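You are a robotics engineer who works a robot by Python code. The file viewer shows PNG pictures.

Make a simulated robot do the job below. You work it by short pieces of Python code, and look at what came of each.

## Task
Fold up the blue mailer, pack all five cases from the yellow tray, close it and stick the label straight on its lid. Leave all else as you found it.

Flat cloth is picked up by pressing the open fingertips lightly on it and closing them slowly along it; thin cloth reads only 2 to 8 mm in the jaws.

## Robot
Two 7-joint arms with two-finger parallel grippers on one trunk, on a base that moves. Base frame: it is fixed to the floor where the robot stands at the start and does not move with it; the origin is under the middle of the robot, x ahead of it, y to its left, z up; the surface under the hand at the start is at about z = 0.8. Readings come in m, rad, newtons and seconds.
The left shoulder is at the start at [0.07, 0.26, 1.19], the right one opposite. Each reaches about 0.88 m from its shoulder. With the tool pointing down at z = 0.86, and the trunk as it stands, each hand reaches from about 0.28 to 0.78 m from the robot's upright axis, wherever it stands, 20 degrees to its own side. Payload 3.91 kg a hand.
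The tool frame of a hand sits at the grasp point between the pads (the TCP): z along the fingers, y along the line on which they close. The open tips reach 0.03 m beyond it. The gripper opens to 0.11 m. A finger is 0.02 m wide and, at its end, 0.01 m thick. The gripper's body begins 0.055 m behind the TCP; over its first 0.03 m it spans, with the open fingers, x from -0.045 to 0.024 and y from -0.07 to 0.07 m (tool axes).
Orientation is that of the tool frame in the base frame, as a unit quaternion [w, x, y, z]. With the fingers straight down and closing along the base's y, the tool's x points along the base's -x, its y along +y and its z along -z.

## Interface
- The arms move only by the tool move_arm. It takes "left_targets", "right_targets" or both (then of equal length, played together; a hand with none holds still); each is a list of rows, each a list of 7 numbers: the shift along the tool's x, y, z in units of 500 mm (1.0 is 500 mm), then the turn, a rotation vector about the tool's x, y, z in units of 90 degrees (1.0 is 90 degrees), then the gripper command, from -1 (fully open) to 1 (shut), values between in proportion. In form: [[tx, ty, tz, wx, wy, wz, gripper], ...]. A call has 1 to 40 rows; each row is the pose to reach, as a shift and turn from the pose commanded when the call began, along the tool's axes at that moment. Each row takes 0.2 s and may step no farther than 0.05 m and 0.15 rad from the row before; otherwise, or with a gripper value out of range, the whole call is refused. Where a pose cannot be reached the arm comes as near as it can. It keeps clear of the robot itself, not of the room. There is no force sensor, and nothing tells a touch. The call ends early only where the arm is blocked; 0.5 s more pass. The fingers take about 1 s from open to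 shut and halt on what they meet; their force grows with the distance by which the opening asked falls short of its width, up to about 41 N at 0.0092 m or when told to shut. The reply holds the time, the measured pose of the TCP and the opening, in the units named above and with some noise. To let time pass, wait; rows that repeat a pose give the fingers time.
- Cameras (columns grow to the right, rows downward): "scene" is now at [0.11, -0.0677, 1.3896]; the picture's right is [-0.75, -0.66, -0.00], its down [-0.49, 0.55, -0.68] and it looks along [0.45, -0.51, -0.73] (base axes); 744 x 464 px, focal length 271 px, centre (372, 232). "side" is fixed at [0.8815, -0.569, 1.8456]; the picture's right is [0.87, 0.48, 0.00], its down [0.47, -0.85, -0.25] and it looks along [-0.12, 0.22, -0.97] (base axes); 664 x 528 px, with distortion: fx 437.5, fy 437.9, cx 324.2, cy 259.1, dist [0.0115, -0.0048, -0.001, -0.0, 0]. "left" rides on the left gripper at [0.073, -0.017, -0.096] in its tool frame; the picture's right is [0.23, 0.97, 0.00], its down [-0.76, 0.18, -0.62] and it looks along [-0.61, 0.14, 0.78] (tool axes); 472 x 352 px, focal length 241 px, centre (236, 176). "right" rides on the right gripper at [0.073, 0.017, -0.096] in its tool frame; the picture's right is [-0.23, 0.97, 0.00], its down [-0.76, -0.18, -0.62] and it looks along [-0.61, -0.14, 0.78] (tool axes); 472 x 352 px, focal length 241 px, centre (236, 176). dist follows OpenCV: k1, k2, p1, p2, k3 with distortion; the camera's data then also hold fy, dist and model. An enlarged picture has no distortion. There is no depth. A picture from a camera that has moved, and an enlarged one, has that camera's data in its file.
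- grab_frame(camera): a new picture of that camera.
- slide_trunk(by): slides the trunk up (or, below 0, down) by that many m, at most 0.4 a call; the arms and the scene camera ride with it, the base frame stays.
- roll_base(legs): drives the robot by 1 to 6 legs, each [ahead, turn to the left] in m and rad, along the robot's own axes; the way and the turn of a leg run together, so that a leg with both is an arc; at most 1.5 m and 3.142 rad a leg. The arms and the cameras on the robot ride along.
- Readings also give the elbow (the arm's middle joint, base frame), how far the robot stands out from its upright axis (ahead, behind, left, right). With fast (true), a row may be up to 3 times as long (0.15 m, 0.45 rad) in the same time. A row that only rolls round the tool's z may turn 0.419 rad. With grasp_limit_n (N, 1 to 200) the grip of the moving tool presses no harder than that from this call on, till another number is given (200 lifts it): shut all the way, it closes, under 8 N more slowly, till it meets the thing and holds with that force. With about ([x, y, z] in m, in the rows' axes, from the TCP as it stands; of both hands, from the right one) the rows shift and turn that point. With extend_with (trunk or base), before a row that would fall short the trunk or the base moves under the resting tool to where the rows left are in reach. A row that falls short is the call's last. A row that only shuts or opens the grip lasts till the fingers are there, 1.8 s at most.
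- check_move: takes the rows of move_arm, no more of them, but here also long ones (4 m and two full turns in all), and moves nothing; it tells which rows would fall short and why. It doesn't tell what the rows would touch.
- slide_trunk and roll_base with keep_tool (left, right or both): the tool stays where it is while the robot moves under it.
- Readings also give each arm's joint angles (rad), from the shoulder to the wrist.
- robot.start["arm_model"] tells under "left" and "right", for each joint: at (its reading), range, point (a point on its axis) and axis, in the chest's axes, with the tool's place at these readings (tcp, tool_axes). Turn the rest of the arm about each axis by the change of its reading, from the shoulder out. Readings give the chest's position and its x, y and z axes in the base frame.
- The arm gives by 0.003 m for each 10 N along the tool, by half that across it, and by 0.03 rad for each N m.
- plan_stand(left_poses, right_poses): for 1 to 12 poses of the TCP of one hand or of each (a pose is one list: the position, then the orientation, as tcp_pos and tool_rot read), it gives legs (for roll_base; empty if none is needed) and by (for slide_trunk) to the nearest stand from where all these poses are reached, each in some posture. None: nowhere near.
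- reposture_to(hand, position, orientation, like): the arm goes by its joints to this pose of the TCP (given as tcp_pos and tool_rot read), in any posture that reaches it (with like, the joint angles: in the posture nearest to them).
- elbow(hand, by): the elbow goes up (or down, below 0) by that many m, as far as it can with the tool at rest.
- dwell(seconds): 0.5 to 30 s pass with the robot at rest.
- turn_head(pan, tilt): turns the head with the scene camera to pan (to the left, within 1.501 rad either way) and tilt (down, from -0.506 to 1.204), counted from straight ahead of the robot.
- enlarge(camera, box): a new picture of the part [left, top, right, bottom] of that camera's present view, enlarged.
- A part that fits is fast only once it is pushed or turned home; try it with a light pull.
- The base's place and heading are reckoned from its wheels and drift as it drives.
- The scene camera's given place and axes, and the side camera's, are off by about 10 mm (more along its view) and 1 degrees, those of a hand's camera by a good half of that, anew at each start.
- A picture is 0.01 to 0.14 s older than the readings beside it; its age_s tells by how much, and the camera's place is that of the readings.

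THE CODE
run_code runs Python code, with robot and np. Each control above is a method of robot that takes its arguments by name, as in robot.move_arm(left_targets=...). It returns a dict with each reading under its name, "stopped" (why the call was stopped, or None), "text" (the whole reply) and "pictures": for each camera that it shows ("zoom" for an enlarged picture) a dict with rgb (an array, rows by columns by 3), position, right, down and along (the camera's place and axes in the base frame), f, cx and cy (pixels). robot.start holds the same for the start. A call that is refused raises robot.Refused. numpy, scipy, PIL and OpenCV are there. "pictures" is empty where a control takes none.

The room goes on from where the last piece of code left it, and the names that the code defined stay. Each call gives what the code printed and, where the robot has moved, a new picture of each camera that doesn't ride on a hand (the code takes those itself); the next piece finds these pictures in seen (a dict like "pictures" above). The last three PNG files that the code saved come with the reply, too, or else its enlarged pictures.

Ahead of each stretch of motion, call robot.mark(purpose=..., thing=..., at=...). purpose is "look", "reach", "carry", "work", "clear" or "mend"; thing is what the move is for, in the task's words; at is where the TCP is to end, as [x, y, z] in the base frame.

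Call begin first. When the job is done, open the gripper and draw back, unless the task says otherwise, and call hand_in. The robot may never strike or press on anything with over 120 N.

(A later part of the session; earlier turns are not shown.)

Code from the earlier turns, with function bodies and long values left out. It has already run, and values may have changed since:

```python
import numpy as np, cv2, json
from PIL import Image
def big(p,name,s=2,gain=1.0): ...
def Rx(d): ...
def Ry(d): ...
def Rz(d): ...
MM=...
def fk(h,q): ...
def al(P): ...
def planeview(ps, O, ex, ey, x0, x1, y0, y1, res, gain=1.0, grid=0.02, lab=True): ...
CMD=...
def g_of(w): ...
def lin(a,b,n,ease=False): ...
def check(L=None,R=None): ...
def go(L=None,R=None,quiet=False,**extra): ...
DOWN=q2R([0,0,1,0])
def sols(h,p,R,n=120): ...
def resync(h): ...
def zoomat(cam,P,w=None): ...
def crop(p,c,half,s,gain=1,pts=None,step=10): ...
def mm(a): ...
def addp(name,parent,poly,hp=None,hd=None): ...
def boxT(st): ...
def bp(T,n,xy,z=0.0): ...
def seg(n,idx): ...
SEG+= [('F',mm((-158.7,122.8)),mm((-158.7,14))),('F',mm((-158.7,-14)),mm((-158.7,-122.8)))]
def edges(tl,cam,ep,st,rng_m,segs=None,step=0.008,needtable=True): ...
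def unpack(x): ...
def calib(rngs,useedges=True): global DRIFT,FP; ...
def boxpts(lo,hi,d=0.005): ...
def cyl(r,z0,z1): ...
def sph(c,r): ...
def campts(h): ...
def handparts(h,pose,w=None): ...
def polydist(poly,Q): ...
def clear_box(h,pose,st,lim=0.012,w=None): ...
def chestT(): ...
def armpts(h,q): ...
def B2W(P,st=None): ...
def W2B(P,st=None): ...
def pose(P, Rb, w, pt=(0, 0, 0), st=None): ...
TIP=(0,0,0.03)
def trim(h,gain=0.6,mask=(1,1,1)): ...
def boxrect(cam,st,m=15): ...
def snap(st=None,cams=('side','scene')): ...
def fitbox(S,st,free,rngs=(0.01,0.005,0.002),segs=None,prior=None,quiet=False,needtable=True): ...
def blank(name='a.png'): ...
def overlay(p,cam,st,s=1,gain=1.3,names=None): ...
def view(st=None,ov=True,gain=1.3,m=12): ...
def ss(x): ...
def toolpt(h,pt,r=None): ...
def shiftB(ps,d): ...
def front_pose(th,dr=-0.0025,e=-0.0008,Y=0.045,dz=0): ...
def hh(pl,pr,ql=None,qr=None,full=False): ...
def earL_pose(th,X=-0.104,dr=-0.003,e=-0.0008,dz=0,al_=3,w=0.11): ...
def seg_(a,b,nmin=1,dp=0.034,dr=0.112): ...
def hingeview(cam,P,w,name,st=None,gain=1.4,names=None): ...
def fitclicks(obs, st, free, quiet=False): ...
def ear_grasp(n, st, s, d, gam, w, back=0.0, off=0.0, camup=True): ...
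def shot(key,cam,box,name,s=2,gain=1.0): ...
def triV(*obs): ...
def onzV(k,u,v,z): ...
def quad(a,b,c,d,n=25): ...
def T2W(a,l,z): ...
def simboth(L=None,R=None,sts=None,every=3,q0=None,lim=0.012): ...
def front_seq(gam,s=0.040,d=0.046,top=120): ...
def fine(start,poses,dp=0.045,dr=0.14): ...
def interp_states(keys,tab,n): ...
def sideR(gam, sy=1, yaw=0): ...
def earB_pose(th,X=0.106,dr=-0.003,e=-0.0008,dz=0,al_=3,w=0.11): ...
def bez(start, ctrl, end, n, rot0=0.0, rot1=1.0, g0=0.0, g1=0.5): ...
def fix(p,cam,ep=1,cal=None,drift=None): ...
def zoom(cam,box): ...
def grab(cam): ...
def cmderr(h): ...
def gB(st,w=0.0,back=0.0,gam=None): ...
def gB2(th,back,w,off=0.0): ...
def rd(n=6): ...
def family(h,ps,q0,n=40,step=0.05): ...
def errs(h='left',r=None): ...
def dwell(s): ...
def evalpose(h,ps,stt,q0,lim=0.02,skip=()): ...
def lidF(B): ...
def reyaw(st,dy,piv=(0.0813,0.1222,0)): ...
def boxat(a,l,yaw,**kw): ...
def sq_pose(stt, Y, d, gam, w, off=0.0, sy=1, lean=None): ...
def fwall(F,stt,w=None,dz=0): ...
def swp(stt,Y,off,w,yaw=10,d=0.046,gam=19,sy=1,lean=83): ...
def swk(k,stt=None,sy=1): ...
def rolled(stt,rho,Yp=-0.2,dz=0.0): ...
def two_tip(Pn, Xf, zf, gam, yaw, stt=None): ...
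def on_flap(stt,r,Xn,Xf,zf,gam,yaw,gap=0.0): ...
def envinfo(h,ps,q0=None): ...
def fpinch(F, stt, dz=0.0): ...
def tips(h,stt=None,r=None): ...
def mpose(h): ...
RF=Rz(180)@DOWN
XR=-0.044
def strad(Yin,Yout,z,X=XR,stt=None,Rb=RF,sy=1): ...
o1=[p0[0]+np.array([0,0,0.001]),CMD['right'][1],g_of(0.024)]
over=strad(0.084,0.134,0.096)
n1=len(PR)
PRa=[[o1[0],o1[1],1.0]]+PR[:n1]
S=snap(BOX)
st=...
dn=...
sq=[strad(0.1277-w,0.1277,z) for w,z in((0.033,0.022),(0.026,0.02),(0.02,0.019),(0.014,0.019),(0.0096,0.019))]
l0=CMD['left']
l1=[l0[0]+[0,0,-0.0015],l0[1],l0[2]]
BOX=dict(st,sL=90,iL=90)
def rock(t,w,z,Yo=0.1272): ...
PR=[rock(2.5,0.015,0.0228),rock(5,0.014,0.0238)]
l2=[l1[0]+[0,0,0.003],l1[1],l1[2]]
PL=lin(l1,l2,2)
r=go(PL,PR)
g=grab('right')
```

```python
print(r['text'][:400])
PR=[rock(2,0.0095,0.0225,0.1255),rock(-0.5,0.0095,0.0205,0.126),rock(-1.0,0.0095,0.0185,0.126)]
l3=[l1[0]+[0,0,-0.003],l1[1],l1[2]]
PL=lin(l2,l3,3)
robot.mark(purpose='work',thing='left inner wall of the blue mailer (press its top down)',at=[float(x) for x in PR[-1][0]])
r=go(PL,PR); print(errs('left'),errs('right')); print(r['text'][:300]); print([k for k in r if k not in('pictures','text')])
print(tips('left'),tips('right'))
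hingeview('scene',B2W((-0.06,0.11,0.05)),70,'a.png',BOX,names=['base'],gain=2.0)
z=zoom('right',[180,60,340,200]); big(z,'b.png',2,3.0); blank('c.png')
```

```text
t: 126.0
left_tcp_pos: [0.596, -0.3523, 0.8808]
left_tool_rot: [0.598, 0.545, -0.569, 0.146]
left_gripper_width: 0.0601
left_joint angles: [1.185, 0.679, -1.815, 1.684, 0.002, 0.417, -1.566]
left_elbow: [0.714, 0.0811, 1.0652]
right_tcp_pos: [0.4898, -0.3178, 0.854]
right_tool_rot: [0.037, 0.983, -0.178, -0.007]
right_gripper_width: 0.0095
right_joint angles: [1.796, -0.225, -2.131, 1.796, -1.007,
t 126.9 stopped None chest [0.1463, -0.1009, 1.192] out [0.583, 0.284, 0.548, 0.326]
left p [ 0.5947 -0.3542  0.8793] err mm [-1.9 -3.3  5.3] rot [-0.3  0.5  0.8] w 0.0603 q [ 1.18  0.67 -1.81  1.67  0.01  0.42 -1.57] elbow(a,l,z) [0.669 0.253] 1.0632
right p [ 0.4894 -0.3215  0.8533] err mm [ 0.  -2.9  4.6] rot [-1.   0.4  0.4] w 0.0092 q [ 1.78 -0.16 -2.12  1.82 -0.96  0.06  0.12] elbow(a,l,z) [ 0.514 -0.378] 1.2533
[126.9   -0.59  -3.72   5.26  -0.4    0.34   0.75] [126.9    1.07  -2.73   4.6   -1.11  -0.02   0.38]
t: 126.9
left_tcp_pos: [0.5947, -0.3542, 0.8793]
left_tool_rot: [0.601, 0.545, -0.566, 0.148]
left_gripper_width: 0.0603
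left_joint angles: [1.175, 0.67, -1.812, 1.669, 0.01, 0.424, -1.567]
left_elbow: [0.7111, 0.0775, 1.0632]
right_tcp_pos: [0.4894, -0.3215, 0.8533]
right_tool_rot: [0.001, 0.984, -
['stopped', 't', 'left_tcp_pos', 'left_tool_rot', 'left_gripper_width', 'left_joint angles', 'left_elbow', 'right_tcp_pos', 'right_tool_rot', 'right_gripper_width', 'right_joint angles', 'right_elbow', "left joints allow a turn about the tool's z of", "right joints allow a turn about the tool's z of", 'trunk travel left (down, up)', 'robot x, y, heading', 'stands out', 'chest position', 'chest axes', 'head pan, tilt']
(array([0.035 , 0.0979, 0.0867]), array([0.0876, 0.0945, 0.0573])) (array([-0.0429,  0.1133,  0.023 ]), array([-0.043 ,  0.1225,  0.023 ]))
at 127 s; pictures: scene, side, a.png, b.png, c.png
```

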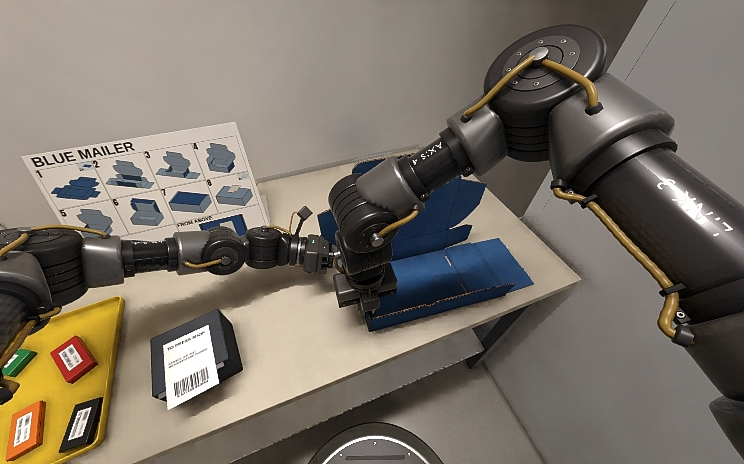

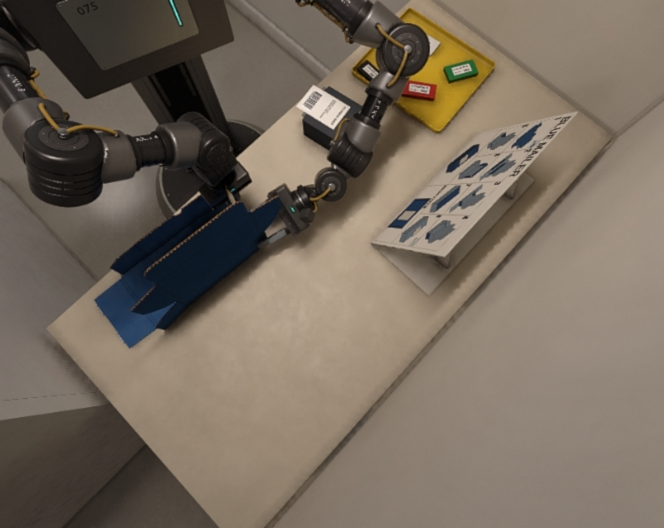

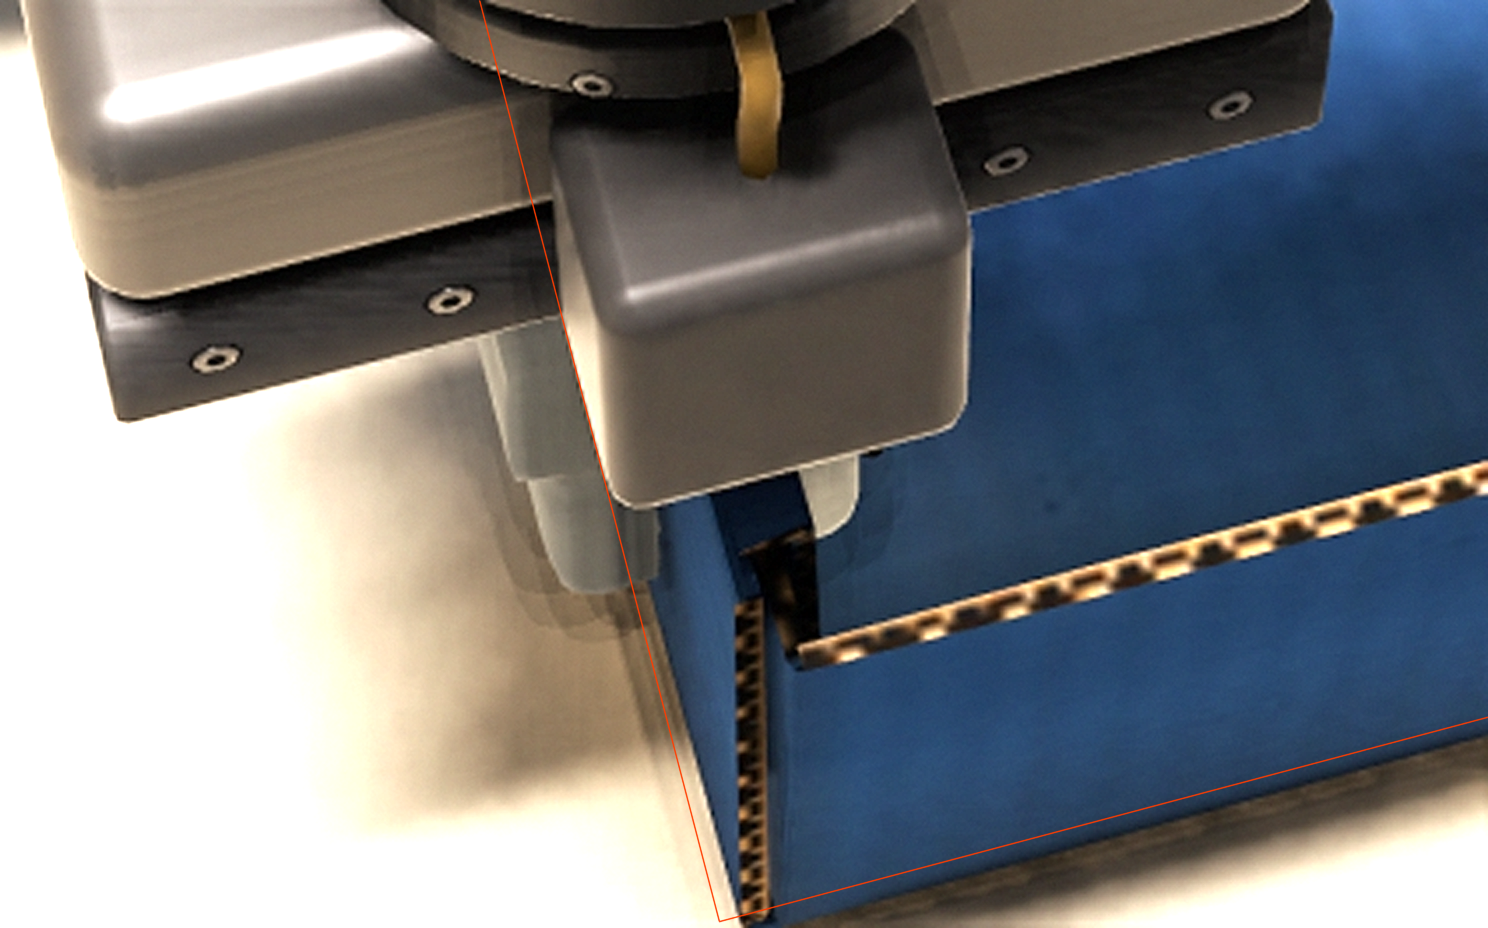

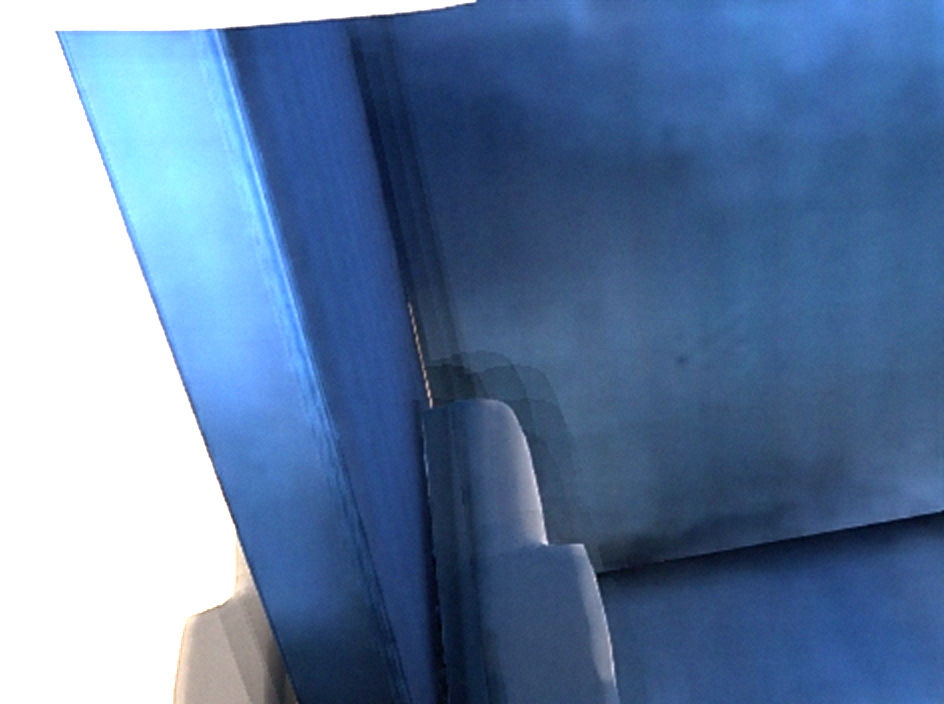

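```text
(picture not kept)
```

```python
S=snap(BOX)
st=fitbox(S,BOX,['x','y','yaw','F','oR','B','lid','eFR'],rngs=(0.008,0.004,0.002),segs=[s for s in SEG if s[0] in('iR','oR','F','eFR','tuck','wL','wR')],needtable=False)
BOX=dict(st); print(tips('right'),tips('left'))
c,Rc=chestT()
def allsols(h,ps,n=60):
    out=[]
    for q in sols(h,Rc.T@(ps[0]-c),Rc.T@ps[1],n):
        m=np.minimum(q-MM[h]['rg'][:,0],MM[h]['rg'][:,1]-q).min(); e=fk(h,q)[2][3]@Rc.T+c
        out.append((round(float(m),2),np.round(q,1),np.round(al(e),2),round(float(e[2]),2)))
    return sorted(out,key=lambda x:-x[0])
TG2=boxat(0.58,-0.11,-30)
tests={'side standoff back':swp(TG2,0.222,-0.03,0.045,yaw=6,sy=-1,lean=85),'side squeeze':swp(TG2,0.093,0.007,0.009,yaw=11,sy=-1,lean=87),
 'near t55 under flap':pose((0,-0.25,0.06),Rx(55)@DOWN,0,TIP,TG2),'near t0':pose((0,-0.12,0.03),DOWN,0,TIP,TG2),
 'far t55':pose((-0.044,-0.25,0.06),Rx(55)@RF,0,TIP,TG2),'far t0':pose((-0.044,-0.12,0.03),RF,0,TIP,TG2),'near t40 behind ear':pose((0.11,-0.185,0.04),Rx(40)@DOWN,0,TIP,TG2),
 'near final push':pose((0.058,-0.07,0.04),Ry(-27)@Rx(20)@DOWN,0,TIP,TG2),'near front ear':pose((-0.105,-0.17,0.04),DOWN,0,TIP,TG2)}
for k,p in tests.items():
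    print(k)
    for s_ in allsols('right',p)[:3]: print('   ',s_)
```

```text
n {'F': 43, 'tuck': 30, 'wL': 32, 'eFR': 21, 'iR': 52, 'wR': 19} med mm 0.20 {'x': 0.4864, 'y': -0.4498, 'yaw': -20.3625, 'F': 84.6409, 'oR': 0.4824, 'B': 88.7054, 'lid': 1.0515, 'eFR': -0.6537}
(array([-0.0418,  0.1167,  0.023 ]), array([-0.0418,  0.1259,  0.023 ])) (array([0.036 , 0.1007, 0.0867]), array([0.0885, 0.0969, 0.0573]))
side standoff back
    (0.64, array([ 1.2,  0.6, -1.7,  1.1, -0.5,  1. , -2.4]), array([ 0.37, -0.61]), 1.07)
    (0.63, array([ 1.3,  0.6, -1.9,  1.2, -0.2,  1. , -2.1]), array([ 0.37, -0.61]), 1.09)
    (0.43, array([ 1.3,  0.6, -2.1,  1.2,  0.2,  1. , -1.9]), array([ 0.38, -0.61]), 1.1)
side squeeze
    (0.66, array([ 1.1,  0.5, -1.6,  1.4, -0.5,  0.7, -2.3]), array([ 0.39, -0.58]), 1.05)
    (0.38, array([ 1.4,  0.4, -2.2,  1.4,  0.2,  0.7, -1.9]), array([ 0.42, -0.57]), 1.11)
    (0.31, array([ 0.9,  0.4, -1. ,  1.3, -1.1,  0.5, -2.7]), array([ 0.38, -0.54]), 0.98)
near t55 under flap
    (0.54, array([ 1.1,  1. , -1.5,  2. , -0.7,  0.3,  2.4]), array([ 0.24, -0.68]), 1.09)
    (0.35, array([ 0.7,  0.9, -0.8,  1.9, -1.1,  0.2,  2.3]), array([ 0.22, -0.65]), 1.01)
    (0.23, array([ 1.6,  0.9, -2.3,  2. , -0.1,  0.4,  2.6]), array([ 0.29, -0.68]), 1.19)
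near t0
    (0.08, array([ 2. , -0.3, -2.5,  1.9, -0.5,  0.1, -2.8]), array([ 0.5 , -0.34]), 1.33)
    (0.04, array([ 1.6,  0. , -1.9,  1.9, -1.2, -0. , -3. ]), array([ 0.5 , -0.44]), 1.21)
far t55
    (0.41, array([ 0.8,  1. , -1.1,  2.1, -0.9,  0.2, -0.7]), array([ 0.19, -0.68]), 1.05)
    (0.4, array([ 0.6,  0.9, -0.8,  2.1, -1.1,  0.2, -0.8]), array([ 0.18, -0.66]), 1.01)
    (0.4, array([ 1. ,  1.1, -1.4,  2.1, -0.7,  0.2, -0.7]), array([ 0.2 , -0.69]), 1.08)
far t0
    (0.23, array([ 1.9, -0.2, -2.3,  2.1, -0.7, -0. ,  0.4]), array([ 0.5 , -0.37]), 1.3)
    (0.04, array([ 1.5,  0. , -1.8,  2. , -1.4, -0.1,  0.3]), array([ 0.5 , -0.44]), 1.17)
    (0.04, array([ 2.1, -0.3, -2.5,  2.1, -0.4,  0. ,  0.5]), array([ 0.49, -0.31]), 1.34)
near t40 behind ear
    (0.48, array([ 1.3,  0.6, -1.6,  1.6, -0.8,  0.2,  2.5]), array([ 0.38, -0.61]), 1.12)
    (0.42, array([ 1.2,  0.6, -1.4,  1.6, -1. ,  0.2,  2.4]), array([ 0.37, -0.61]), 1.08)
    (0.26, array([ 1.1,  0.5, -1.2,  1.6, -1.2,  0.1,  2.4]), array([ 0.37, -0.6 ]), 1.05)
near final push
    (0.24, array([ 0.3, -0.1, -0.7,  2.1,  0.5, -1.8,  0.1]), array([ 0.28, -0.31]), 0.84)
    (0.22, array([ 0.2, -0.2, -0.6,  2.1,  0.3, -1.8,  0.2]), array([ 0.27, -0.28]), 0.84)
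    (0.16, array([ 0.2, -0.2, -0.5,  2.1,  0. , -1.8,  0.3]), array([ 0.26, -0.26]), 0.84)
near front ear
    (0.15, array([ 1.6,  0.1, -1.9,  2.3, -1.3, -0.2, -2.6]), array([ 0.5 , -0.46]), 1.2)
    (0.09, array([ 2.1, -0.2, -2.5,  2.3, -0.5, -0.2, -2.6]), array([ 0.49, -0.34]), 1.34)
at 127 s; pictures: 882_zoom.png, 883_zoom.png, 884_zoom.png
```

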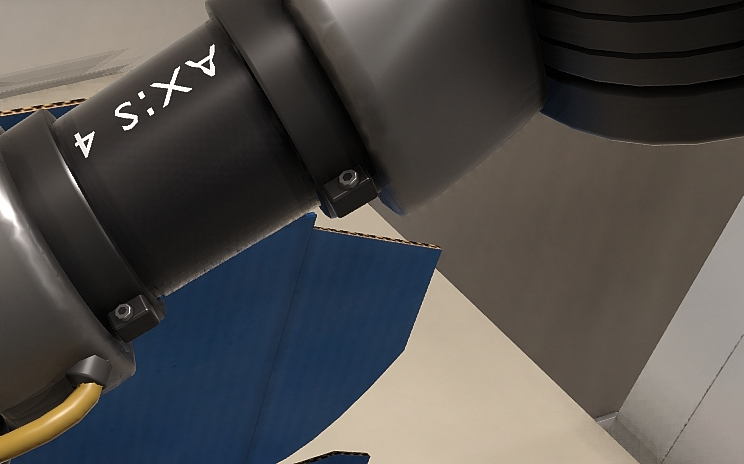

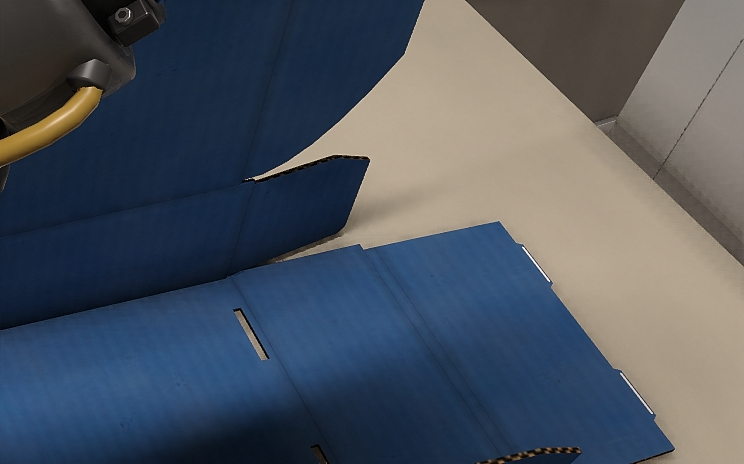

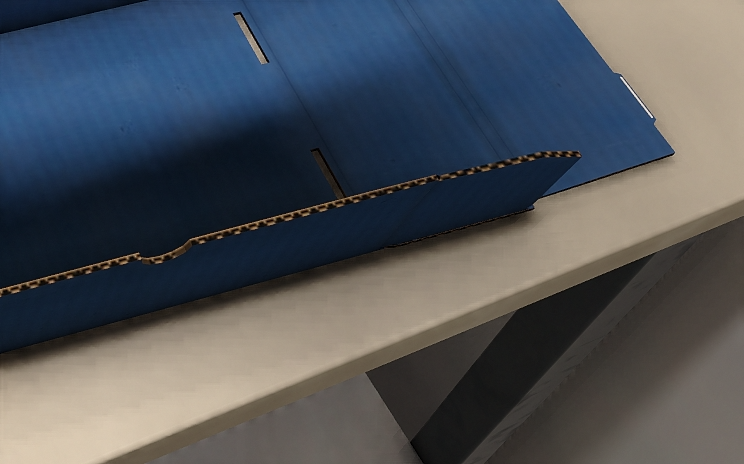

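```python
pl=mpose('left'); pl[2]=CMD['left'][2]
e1=[pl[0]+np.array([0,0,0.003]),CMD['left'][1],pl[2]]
e2=[e1[0]-e1[1][:,2]*0.03+np.array([0,0,0.002]),e1[1],pl[2]]
hover=pose((0.0,0.275,0.115),Rx(-8)@DOWN,0.034,TIP)
PL=[e1,e2]+bez(e2,[e2[0]-e2[1][:,2]*0.09],hover,15,0.05,1,0.2,0.9)
print(len(PL),len(fine(CMD['left'],PL,0.05,0.149)))
simboth(PL,None,[dict(BOX,B=85)]*len(PL),every=2,lim=0.02)
check(PL)
```

```text
17 25
0  hh 0.022  l q[ 1.2  0.7 -1.8  1.7 -0.   0.4 -1.6] ENV 0.058 {'f+:eBL': 6.4, 'f+:oL': 6.0, 'f+:sL': 3.3, 'f+:iL': 4.3, 'f-:B': -1.4, 'f-:lid': 9.1, 'f-:eBL': 2.2, 'f-:wL': 11.2, 'f-:oL': 6.4, 'f-:sL': 18.7, 'f-:iL': 9.8, 'body:wL': 7.4, 'cam:wL': 17.4}
2  hh 0.024  l q[ 1.2  0.7 -1.8  1.7 -0.   0.5 -1.6] {'f+:oL': 16.9, 'f+:sL': 17.2, 'f-:B': 10.5, 'f-:lid': 16.6, 'f-:eBL': 11.0, 'f-:wL': 11.0, 'f-:oL': 11.6, 'f-:sL': 19.3, 'f-:iL': 19.6}
4  hh 0.043  l q[ 1.4  0.7 -1.9  1.7 -0.1  0.6 -1.8] {'f-:wL': 9.6}
6  hh 0.048  l q[ 1.5  0.7 -2.   1.7 -0.3  0.7 -2. ] {'f-:wL': 13.6}
8  hh 0.059  l q[ 1.7  0.7 -2.2  1.7 -0.4  0.6 -2.2] {}
10  hh 0.070  l q[ 1.9  0.6 -2.3  1.9 -0.5  0.5 -2.5] {}
12  hh 0.052  l q[ 2.   0.6 -2.3  2.  -0.6  0.4 -2.6] {}
14  hh 0.063  l q[ 2.1  0.5 -2.4  2.2 -0.7  0.2 -2.7] {}
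16  hh 0.060  l q[ 2.1  0.4 -2.4  2.3 -0.7  0.  -2.7] {}
every row is in reach
at 127 s; pictures: scene, side
```

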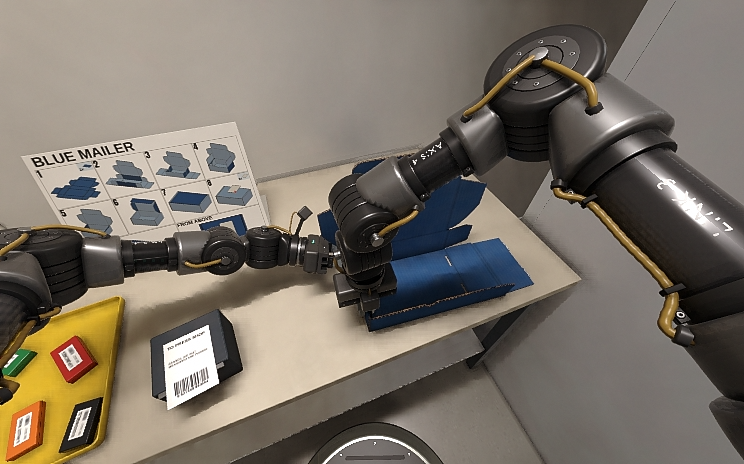

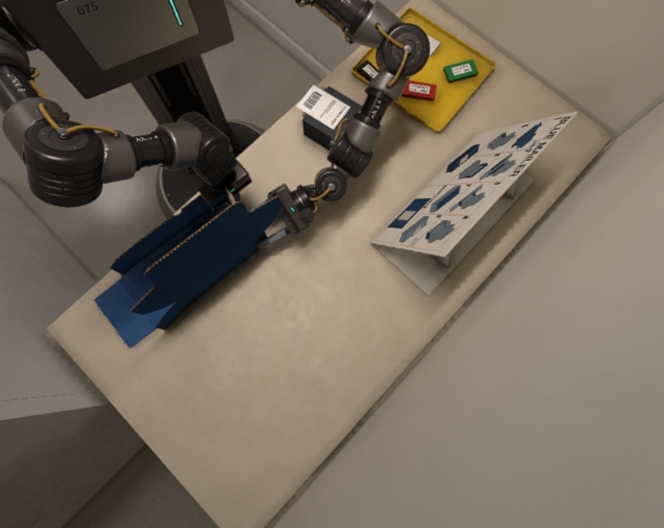

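```python
pr=mpose('right')
r1=pose((-0.0418,0.1215,0.023),RF,0.0,TIP)
r2=[r1[0],r1[1],g_of(0.026)]
robot.mark(purpose='work',thing='left wall of the blue mailer (check that its tabs hold)',at=[float(x) for x in r1[0]])
r=go([e1,e1],[r1,r2]); print(errs('left'),errs('right')); print(tips('right'),tips('left'))
hingeview('scene',B2W((-0.06,0.11,0.05)),70,'a.png',BOX,names=['base'],gain=2.0)
z=zoom('right',[180,60,340,200]); big(z,'b.png',2,3.0); blank('c.png')
```

```text
t 129.3 stopped None chest [0.1481, -0.1025, 1.1909] out [0.583, 0.284, 0.549, 0.325]
left p [ 0.5938 -0.3558  0.8839] err mm [-0.9 -1.6  1.6] rot [0.2 0.2 0.4] w 0.0605 q [ 1.19  0.67 -1.81  1.69 -0.    0.41 -1.56] elbow(a,l,z) [0.672 0.256] 1.0676
right p [ 0.49   -0.3233  0.8514] err mm [ 0.5 -2.  -1.9] rot [ 0.1 -0.  -0.1] w 0.026 q [ 1.78 -0.15 -2.12  1.83 -0.96  0.06  0.12] elbow(a,l,z) [ 0.517 -0.381] 1.2477
[129.3   -0.29  -1.81   1.6    0.09   0.29   0.41] [129.3    1.17  -1.65  -1.88   0.11   0.02  -0.14]
(array([-0.0407,  0.1069,  0.0211]), array([-0.0406,  0.1329,  0.0211])) (array([0.0355, 0.099 , 0.0911]), array([0.0882, 0.0951, 0.0616]))
at 129 s; pictures: scene, side, a.png, b.png, c.png
```

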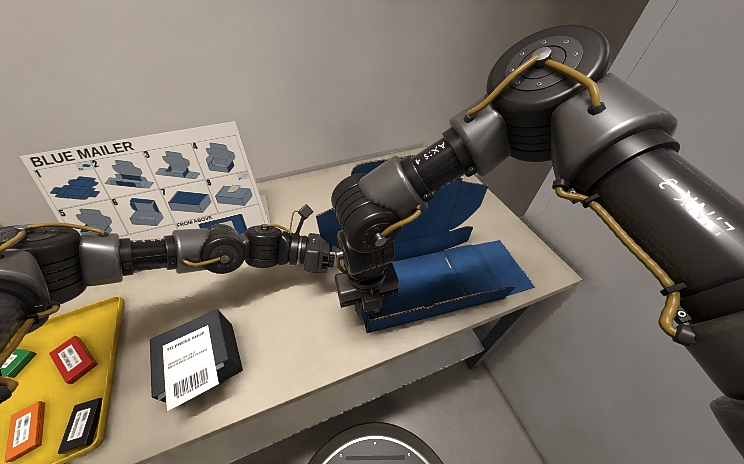

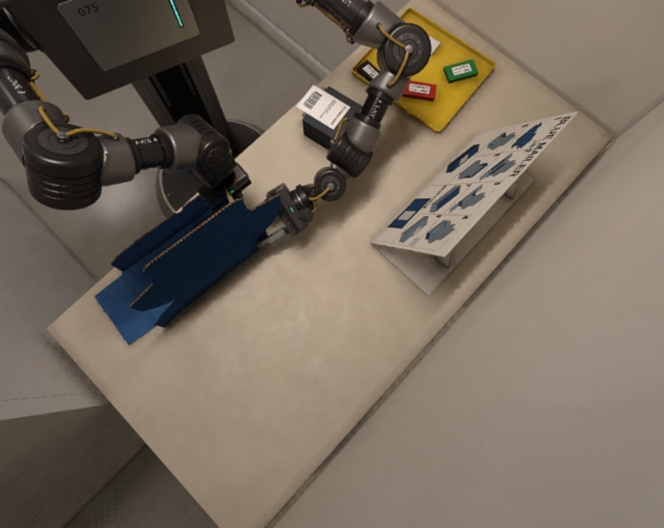

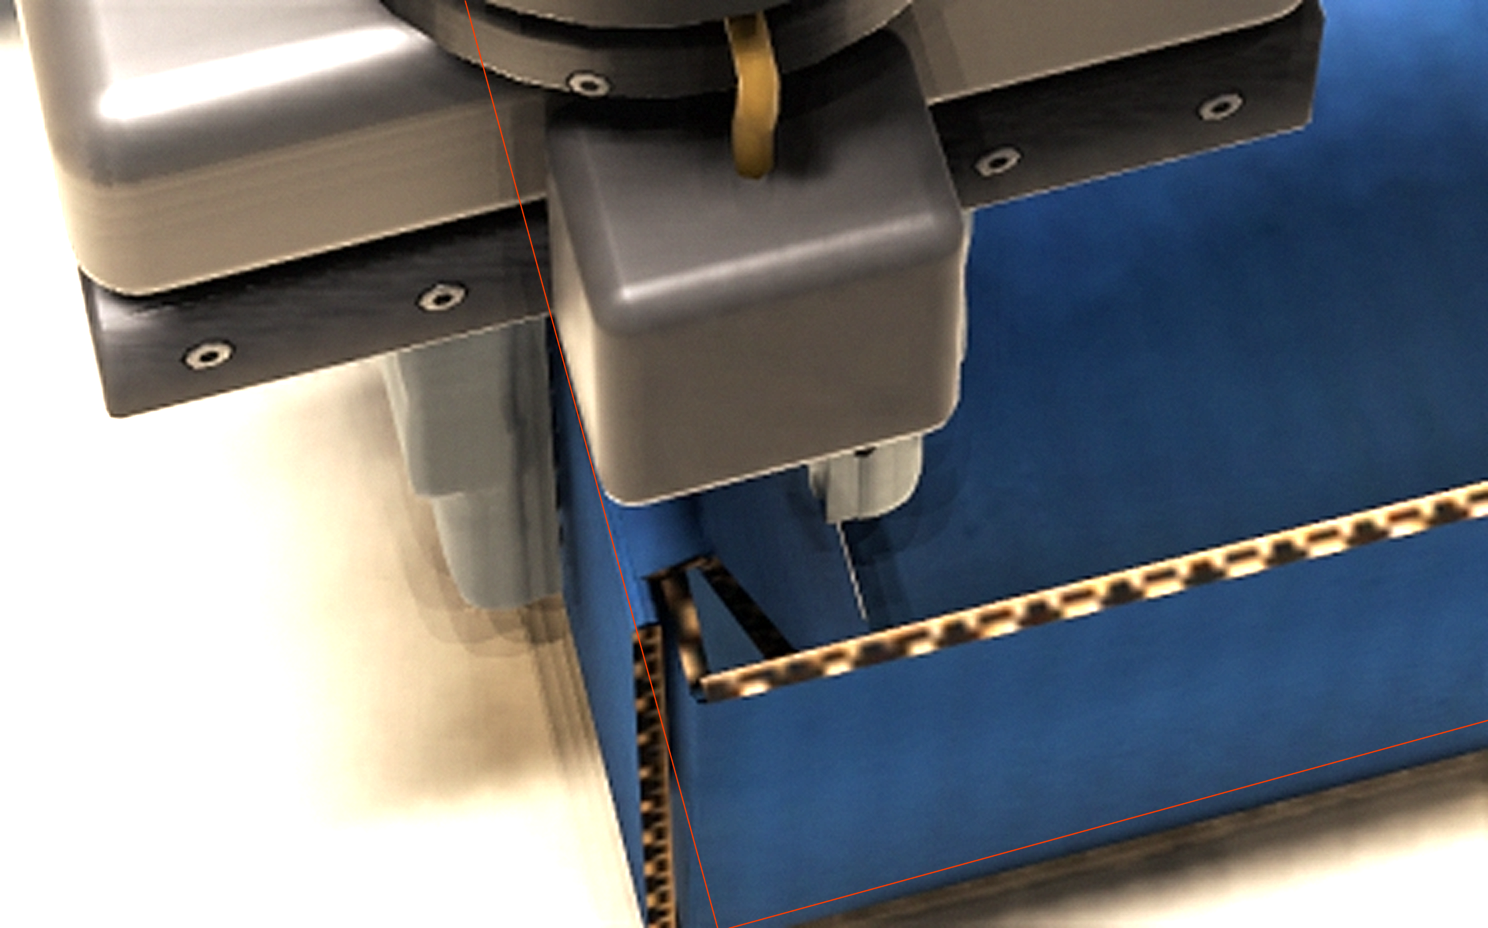

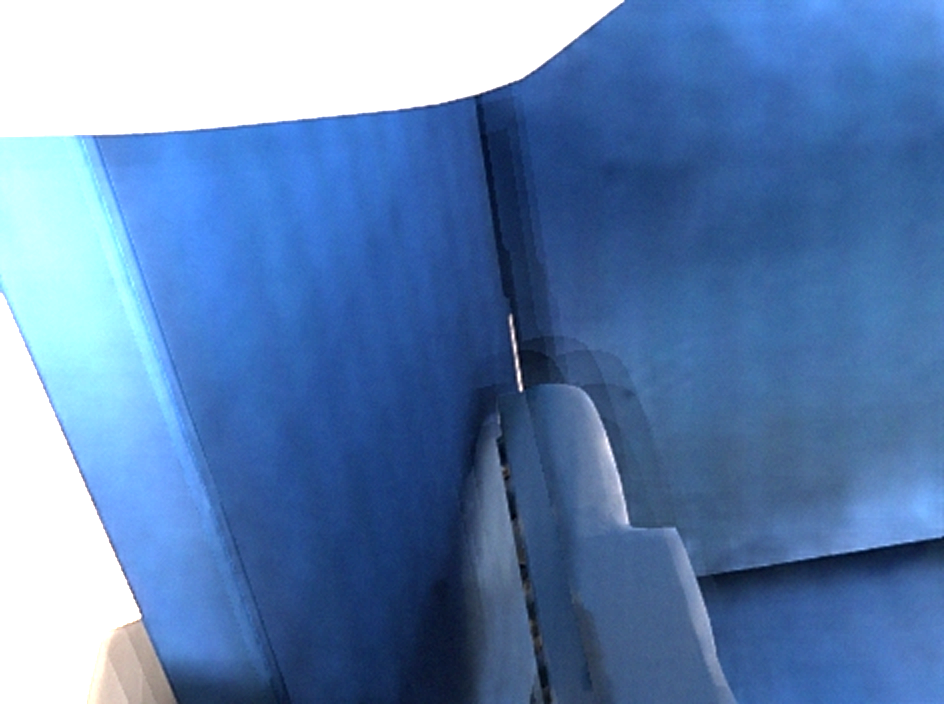

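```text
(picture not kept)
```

```python
S=snap(BOX)
st=fitbox(S,BOX,['x','y','yaw','F','oR','B','lid','eFR'],rngs=(0.01,0.005,0.002),segs=[s for s in SEG if s[0] in('iR','oR','F','eFR','tuck','wL','wR')],needtable=False)
BOX=dict(st); print(tips('right'),tips('left'))
for k,(o,s1,s2) in enumerate(((89,72,94),)):
    s_=dict(BOX,oL=o,sL=s1,iL=s2)
    hingeview('scene',B2W((-0.07,0.115,0.07)),40,'a.png',s_,names=['oL','sL','iL','eFL'],gain=2.0)
# the slots of the right side, for their exact place
z=zoomat('scene',B2W((0.043,-0.119,0.003)),40); q_=fix(z,'scene')
im=planeview(q_,B2W((0,0,0.003)),Rz(BOX['yaw'])@[1,0,0],Rz(BOX['yaw'])@[0,1,0],0.02,0.07,-0.135,-0.105,0.00006,1.5,0.005)
Image.fromarray(im).save('b.png')
z=zoomat('scene',B2W((0.043,-0.285,0.003)),40); q_=fix(z,'scene')
im=planeview(q_,B2W((0,0,0.004)),Rz(BOX['yaw'])@[1,0,0],Rz(BOX['yaw'])@[0,1,0],0.02,0.07,-0.3,-0.27,0.00006,1.2,0.005)
Image.fromarray(im).save('c.png')
```

```text
n {'F': 44, 'tuck': 28, 'wL': 32, 'eFR': 22, 'iR': 52, 'wR': 19} med mm 0.18 {'x': 0.4858, 'y': -0.4452, 'yaw': -21.3483, 'F': 84.2074, 'oR': 0.4098, 'B': 89.2878, 'lid': 1.1026, 'eFR': -0.6411}
(array([-0.0403,  0.1021,  0.0211]), array([-0.0406,  0.1281,  0.0211])) (array([0.036 , 0.0955, 0.0911]), array([0.0888, 0.0925, 0.0616]))
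at 129 s; pictures: a.png, b.png, c.png
```

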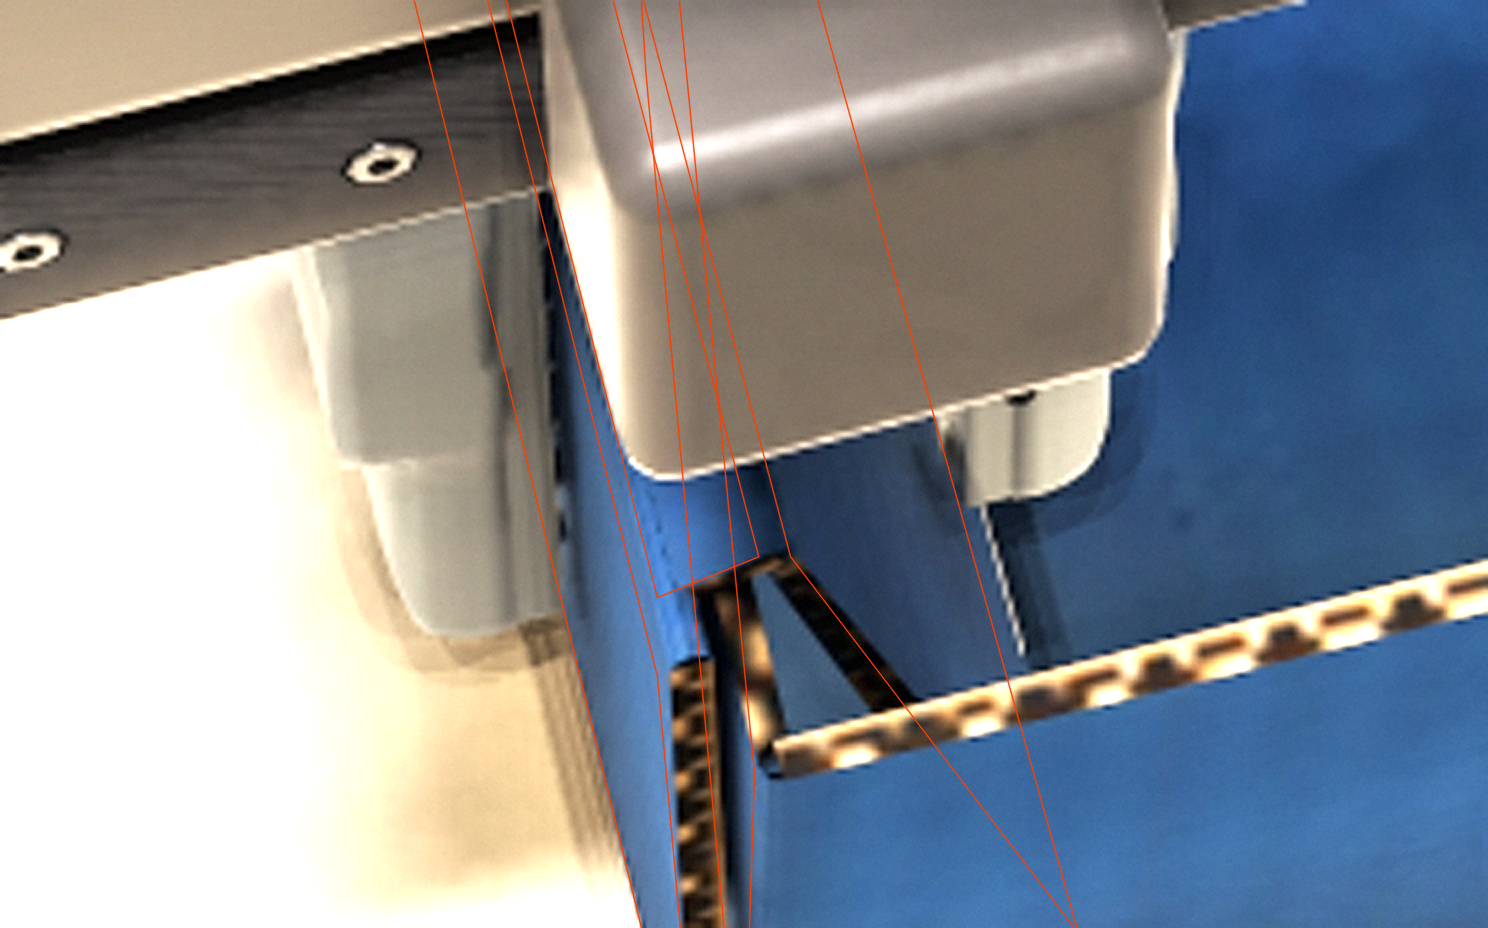

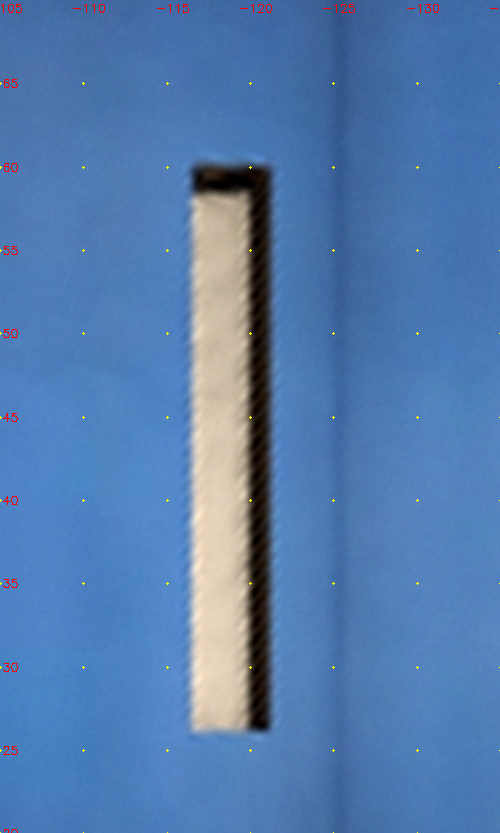

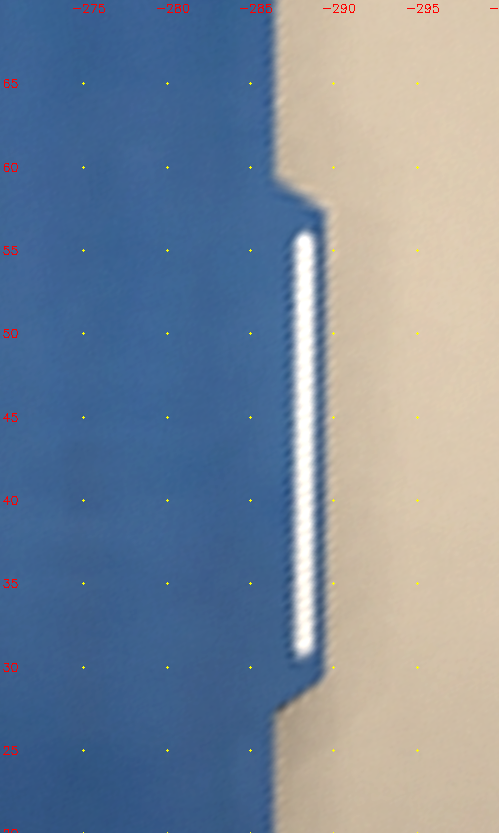

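```python
XR=-0.0415
def sqz(Yc,z,t,g):
    p=pose((XR,Yc,z),Rx(t)@RF,0,TIP); p[2]=g; return p
PR=[sqz(0.1172,0.016,0,g_of(0.026)),sqz(0.1195,0.015,0,1.0),sqz(0.1225,0.0155,0,1.0),sqz(0.1238,0.016,1.0,1.0),sqz(0.1243,0.016,2.0,1.0)]
robot.mark(purpose='mend',thing='left inner wall of the blue mailer (squeeze it out again)',at=[float(x) for x in PR[-1][0]])
r=go(None,PR,grasp_limit_n=14); print(errs('left'),errs('right')); print(tips('right'),tips('left'))
z=zoom('right',[200,90,320,180]); big(z,'b.png',2,3.0); blank('c.png')
hingeview('scene',B2W((-0.07,0.115,0.07)),40,'a.png',dict(BOX,oL=90,sL=90,iL=90),names=['oL','sL','iL'],gain=2.0)
```

```text
t 131.4 stopped None chest [0.148, -0.1021, 1.1909] out [0.583, 0.284, 0.549, 0.325]
left p [ 0.5938 -0.3555  0.8842] err mm [-0.9 -1.3  1.9] rot [0.2 0.3 0.6] w 0.0605 q [ 1.19  0.67 -1.81  1.69 -0.    0.41 -1.56] elbow(a,l,z) [0.672 0.256] 1.0676
right p [ 0.4926 -0.3151  0.8461] err mm [ 0.6  0.2 -0.2] rot [-1.2  0.5  0.1] w 0.0144 q [ 1.76 -0.16 -2.12  1.81 -0.95  0.05  0.12] elbow(a,l,z) [ 0.514 -0.377] 1.242
[131.4   -0.36  -1.54   1.9    0.06   0.31   0.61] [131.4    0.49   0.36  -0.16  -1.3    0.01   0.14]
(array([-0.041 ,  0.1168,  0.0157]), array([-0.041 ,  0.1312,  0.0159])) (array([0.036 , 0.0957, 0.0914]), array([0.0887, 0.0928, 0.0619]))
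at 132 s; pictures: scene, side, b.png, c.png, a.png
```

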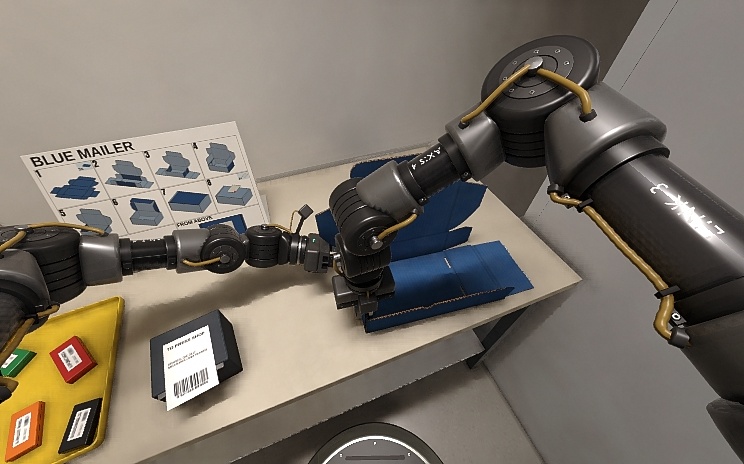

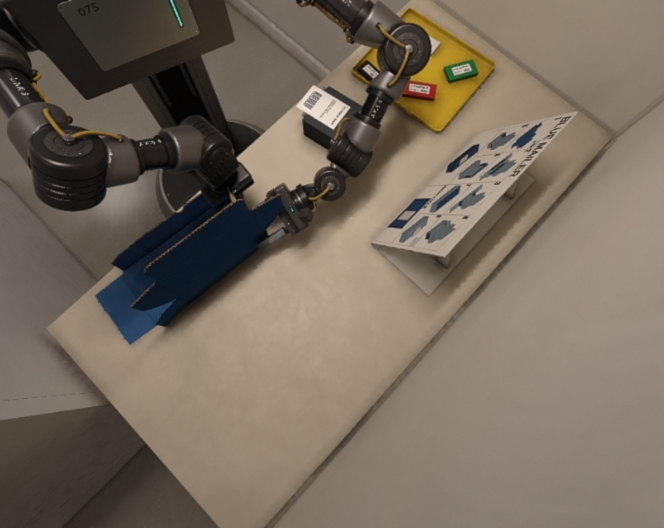

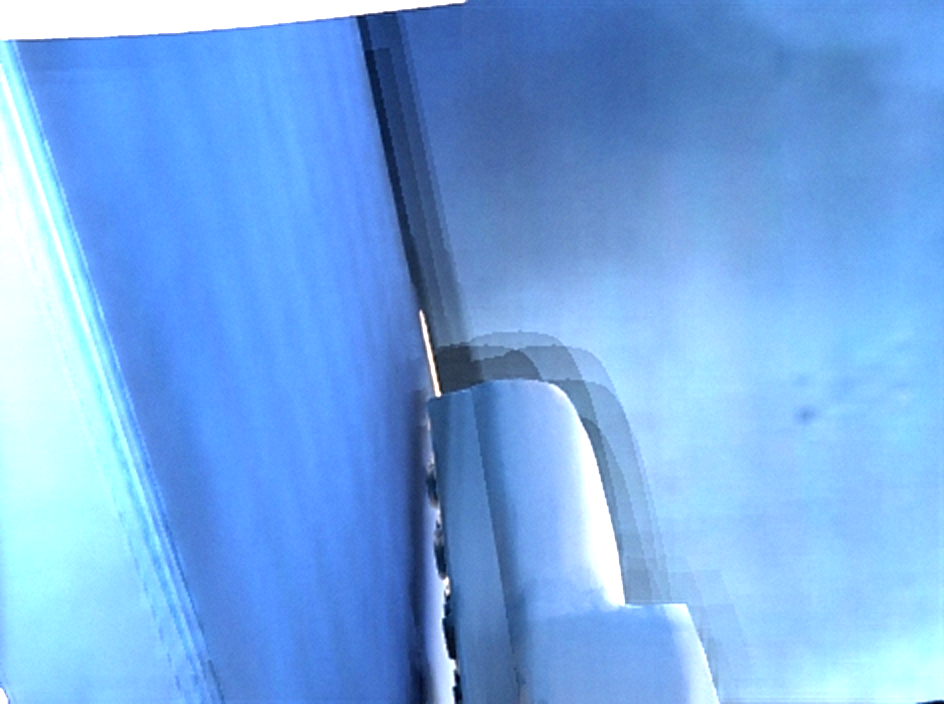

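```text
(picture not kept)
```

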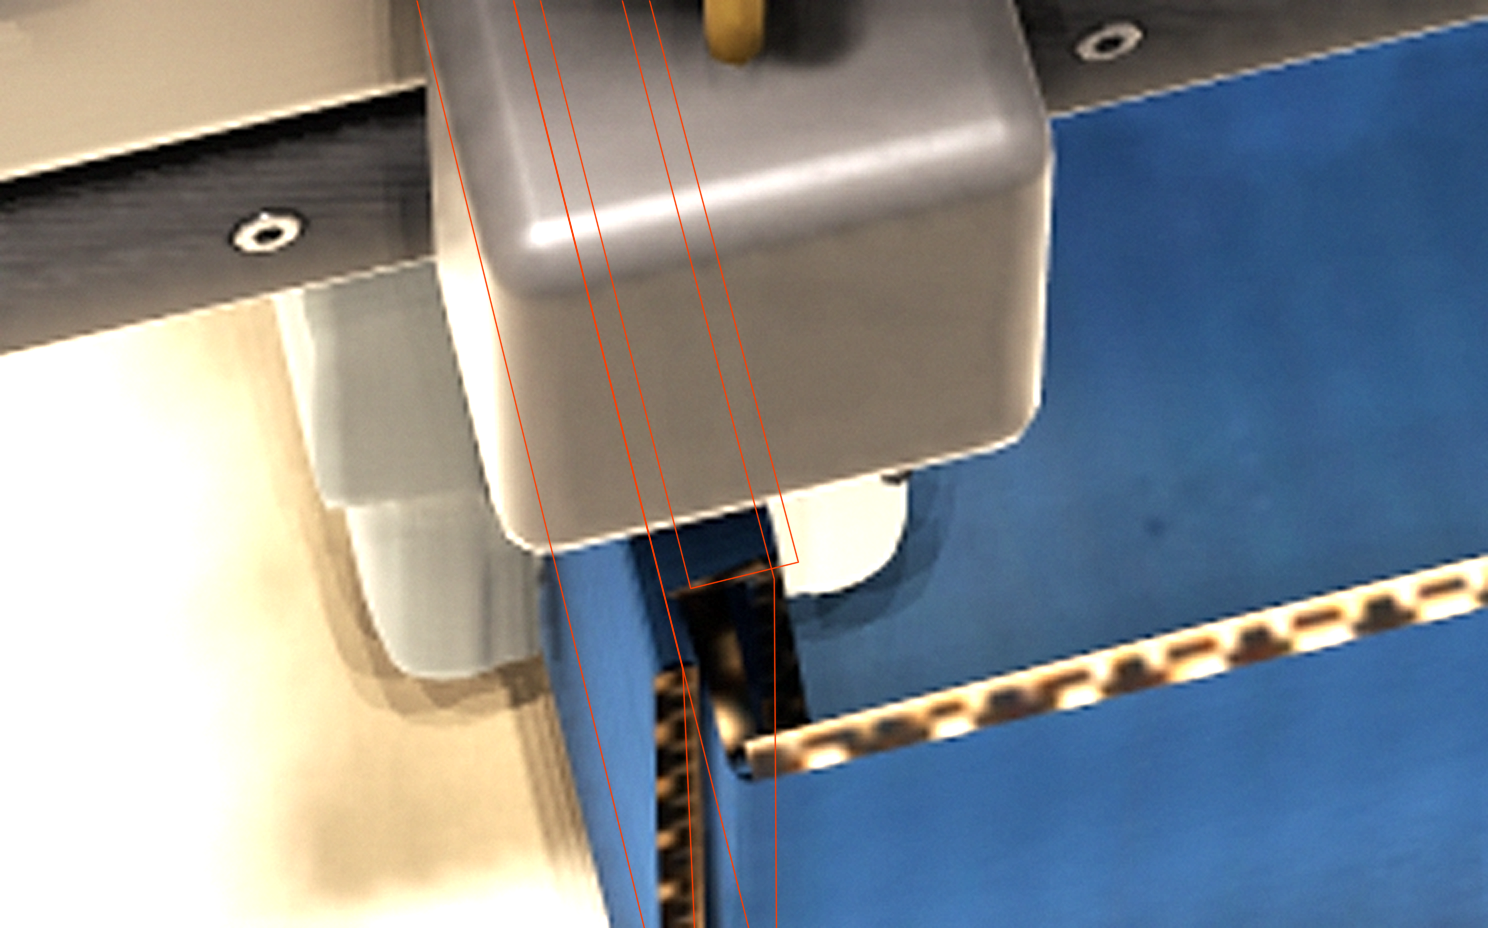

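```python
PR=[sqz(0.1238,0.0165,-1.5,1.0),sqz(0.1236,0.017,-4,1.0),sqz(0.1236,0.017,-4,1.0)]
robot.mark(purpose='mend',thing='left inner wall of the blue mailer (squeeze it out again)',at=[float(x) for x in PR[-1][0]])
r=go(None,PR[:2],grasp_limit_n=18,quiet=True); print(r['right_gripper_width'],errs('right')); print(tips('right'))
if r['right_gripper_width']<0.0108:
    lp=lambda z: (lambda p:[p[0],CMD['left'][1],CMD['left'][2]])(pose((0.036,0.100,z),Rz(-BOX['yaw'])@CMD['left'][1],0.06,(0,0.03,0.03)))
    PR=[sqz(0.124,0.0165,-1.5,1.0),sqz(0.1248,0.016,1.0,1.0),sqz(0.1256,0.0155,2.5,1.0),sqz(0.1256,0.0145,2.5,1.0),sqz(0.1256,0.0135,2.5,1.0)]
    PL=[lp(z) for z in(0.089,0.087,0.084,0.0805,0.0775)]
    robot.mark(purpose='work',thing='left inner wall of the blue mailer (press its top down)',at=[float(x) for x in PL[-1][0]])
    r=go(PL,PR); print(errs('left'),errs('right')); print(tips('right'),tips('left'))
z=zoom('right',[200,90,320,180]); big(z,'b.png',2,3.0); blank('c.png')
hingeview('scene',B2W((-0.07,0.115,0.07)),40,'a.png',dict(BOX,oL=90,sL=90,iL=90),names=['oL','sL','iL'],gain=2.0)
```

```text
0.0093 [133.     1.65  -1.74  -1.01   0.74  -0.04  -0.33]
(array([-0.0399,  0.1176,  0.0162]), array([-0.0398,  0.1269,  0.0157]))
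t 134.2 stopped None chest [0.1461, -0.1026, 1.1906] out [0.582, 0.284, 0.549, 0.325]
left p [ 0.5947 -0.3538  0.878 ] err mm [-0.7 -2.   7.4] rot [-0.3  0.6  0.6] w 0.0609 q [ 1.17  0.67 -1.81  1.67  0.01  0.43 -1.57] elbow(a,l,z) [0.669 0.255] 1.0627
right p [ 0.4914 -0.3151  0.8451] err mm [-1.  -0.8  1.3] rot [-1.4  0.5  0.3] w 0.0091 q [ 1.75 -0.16 -2.12  1.81 -0.95  0.04  0.12] elbow(a,l,z) [ 0.515 -0.38 ] 1.2429
[134.2    0.11  -2.09   7.44  -0.5    0.42   0.6 ] [134.2   -0.62  -1.12   1.35  -1.44  -0.04   0.26]
(array([-0.0421,  0.1192,  0.0147]), array([-0.0421,  0.1283,  0.0149])) (array([0.0361, 0.0977, 0.0856]), array([0.0891, 0.0945, 0.0559]))
at 134 s; pictures: scene, side, b.png, c.png, a.png
```

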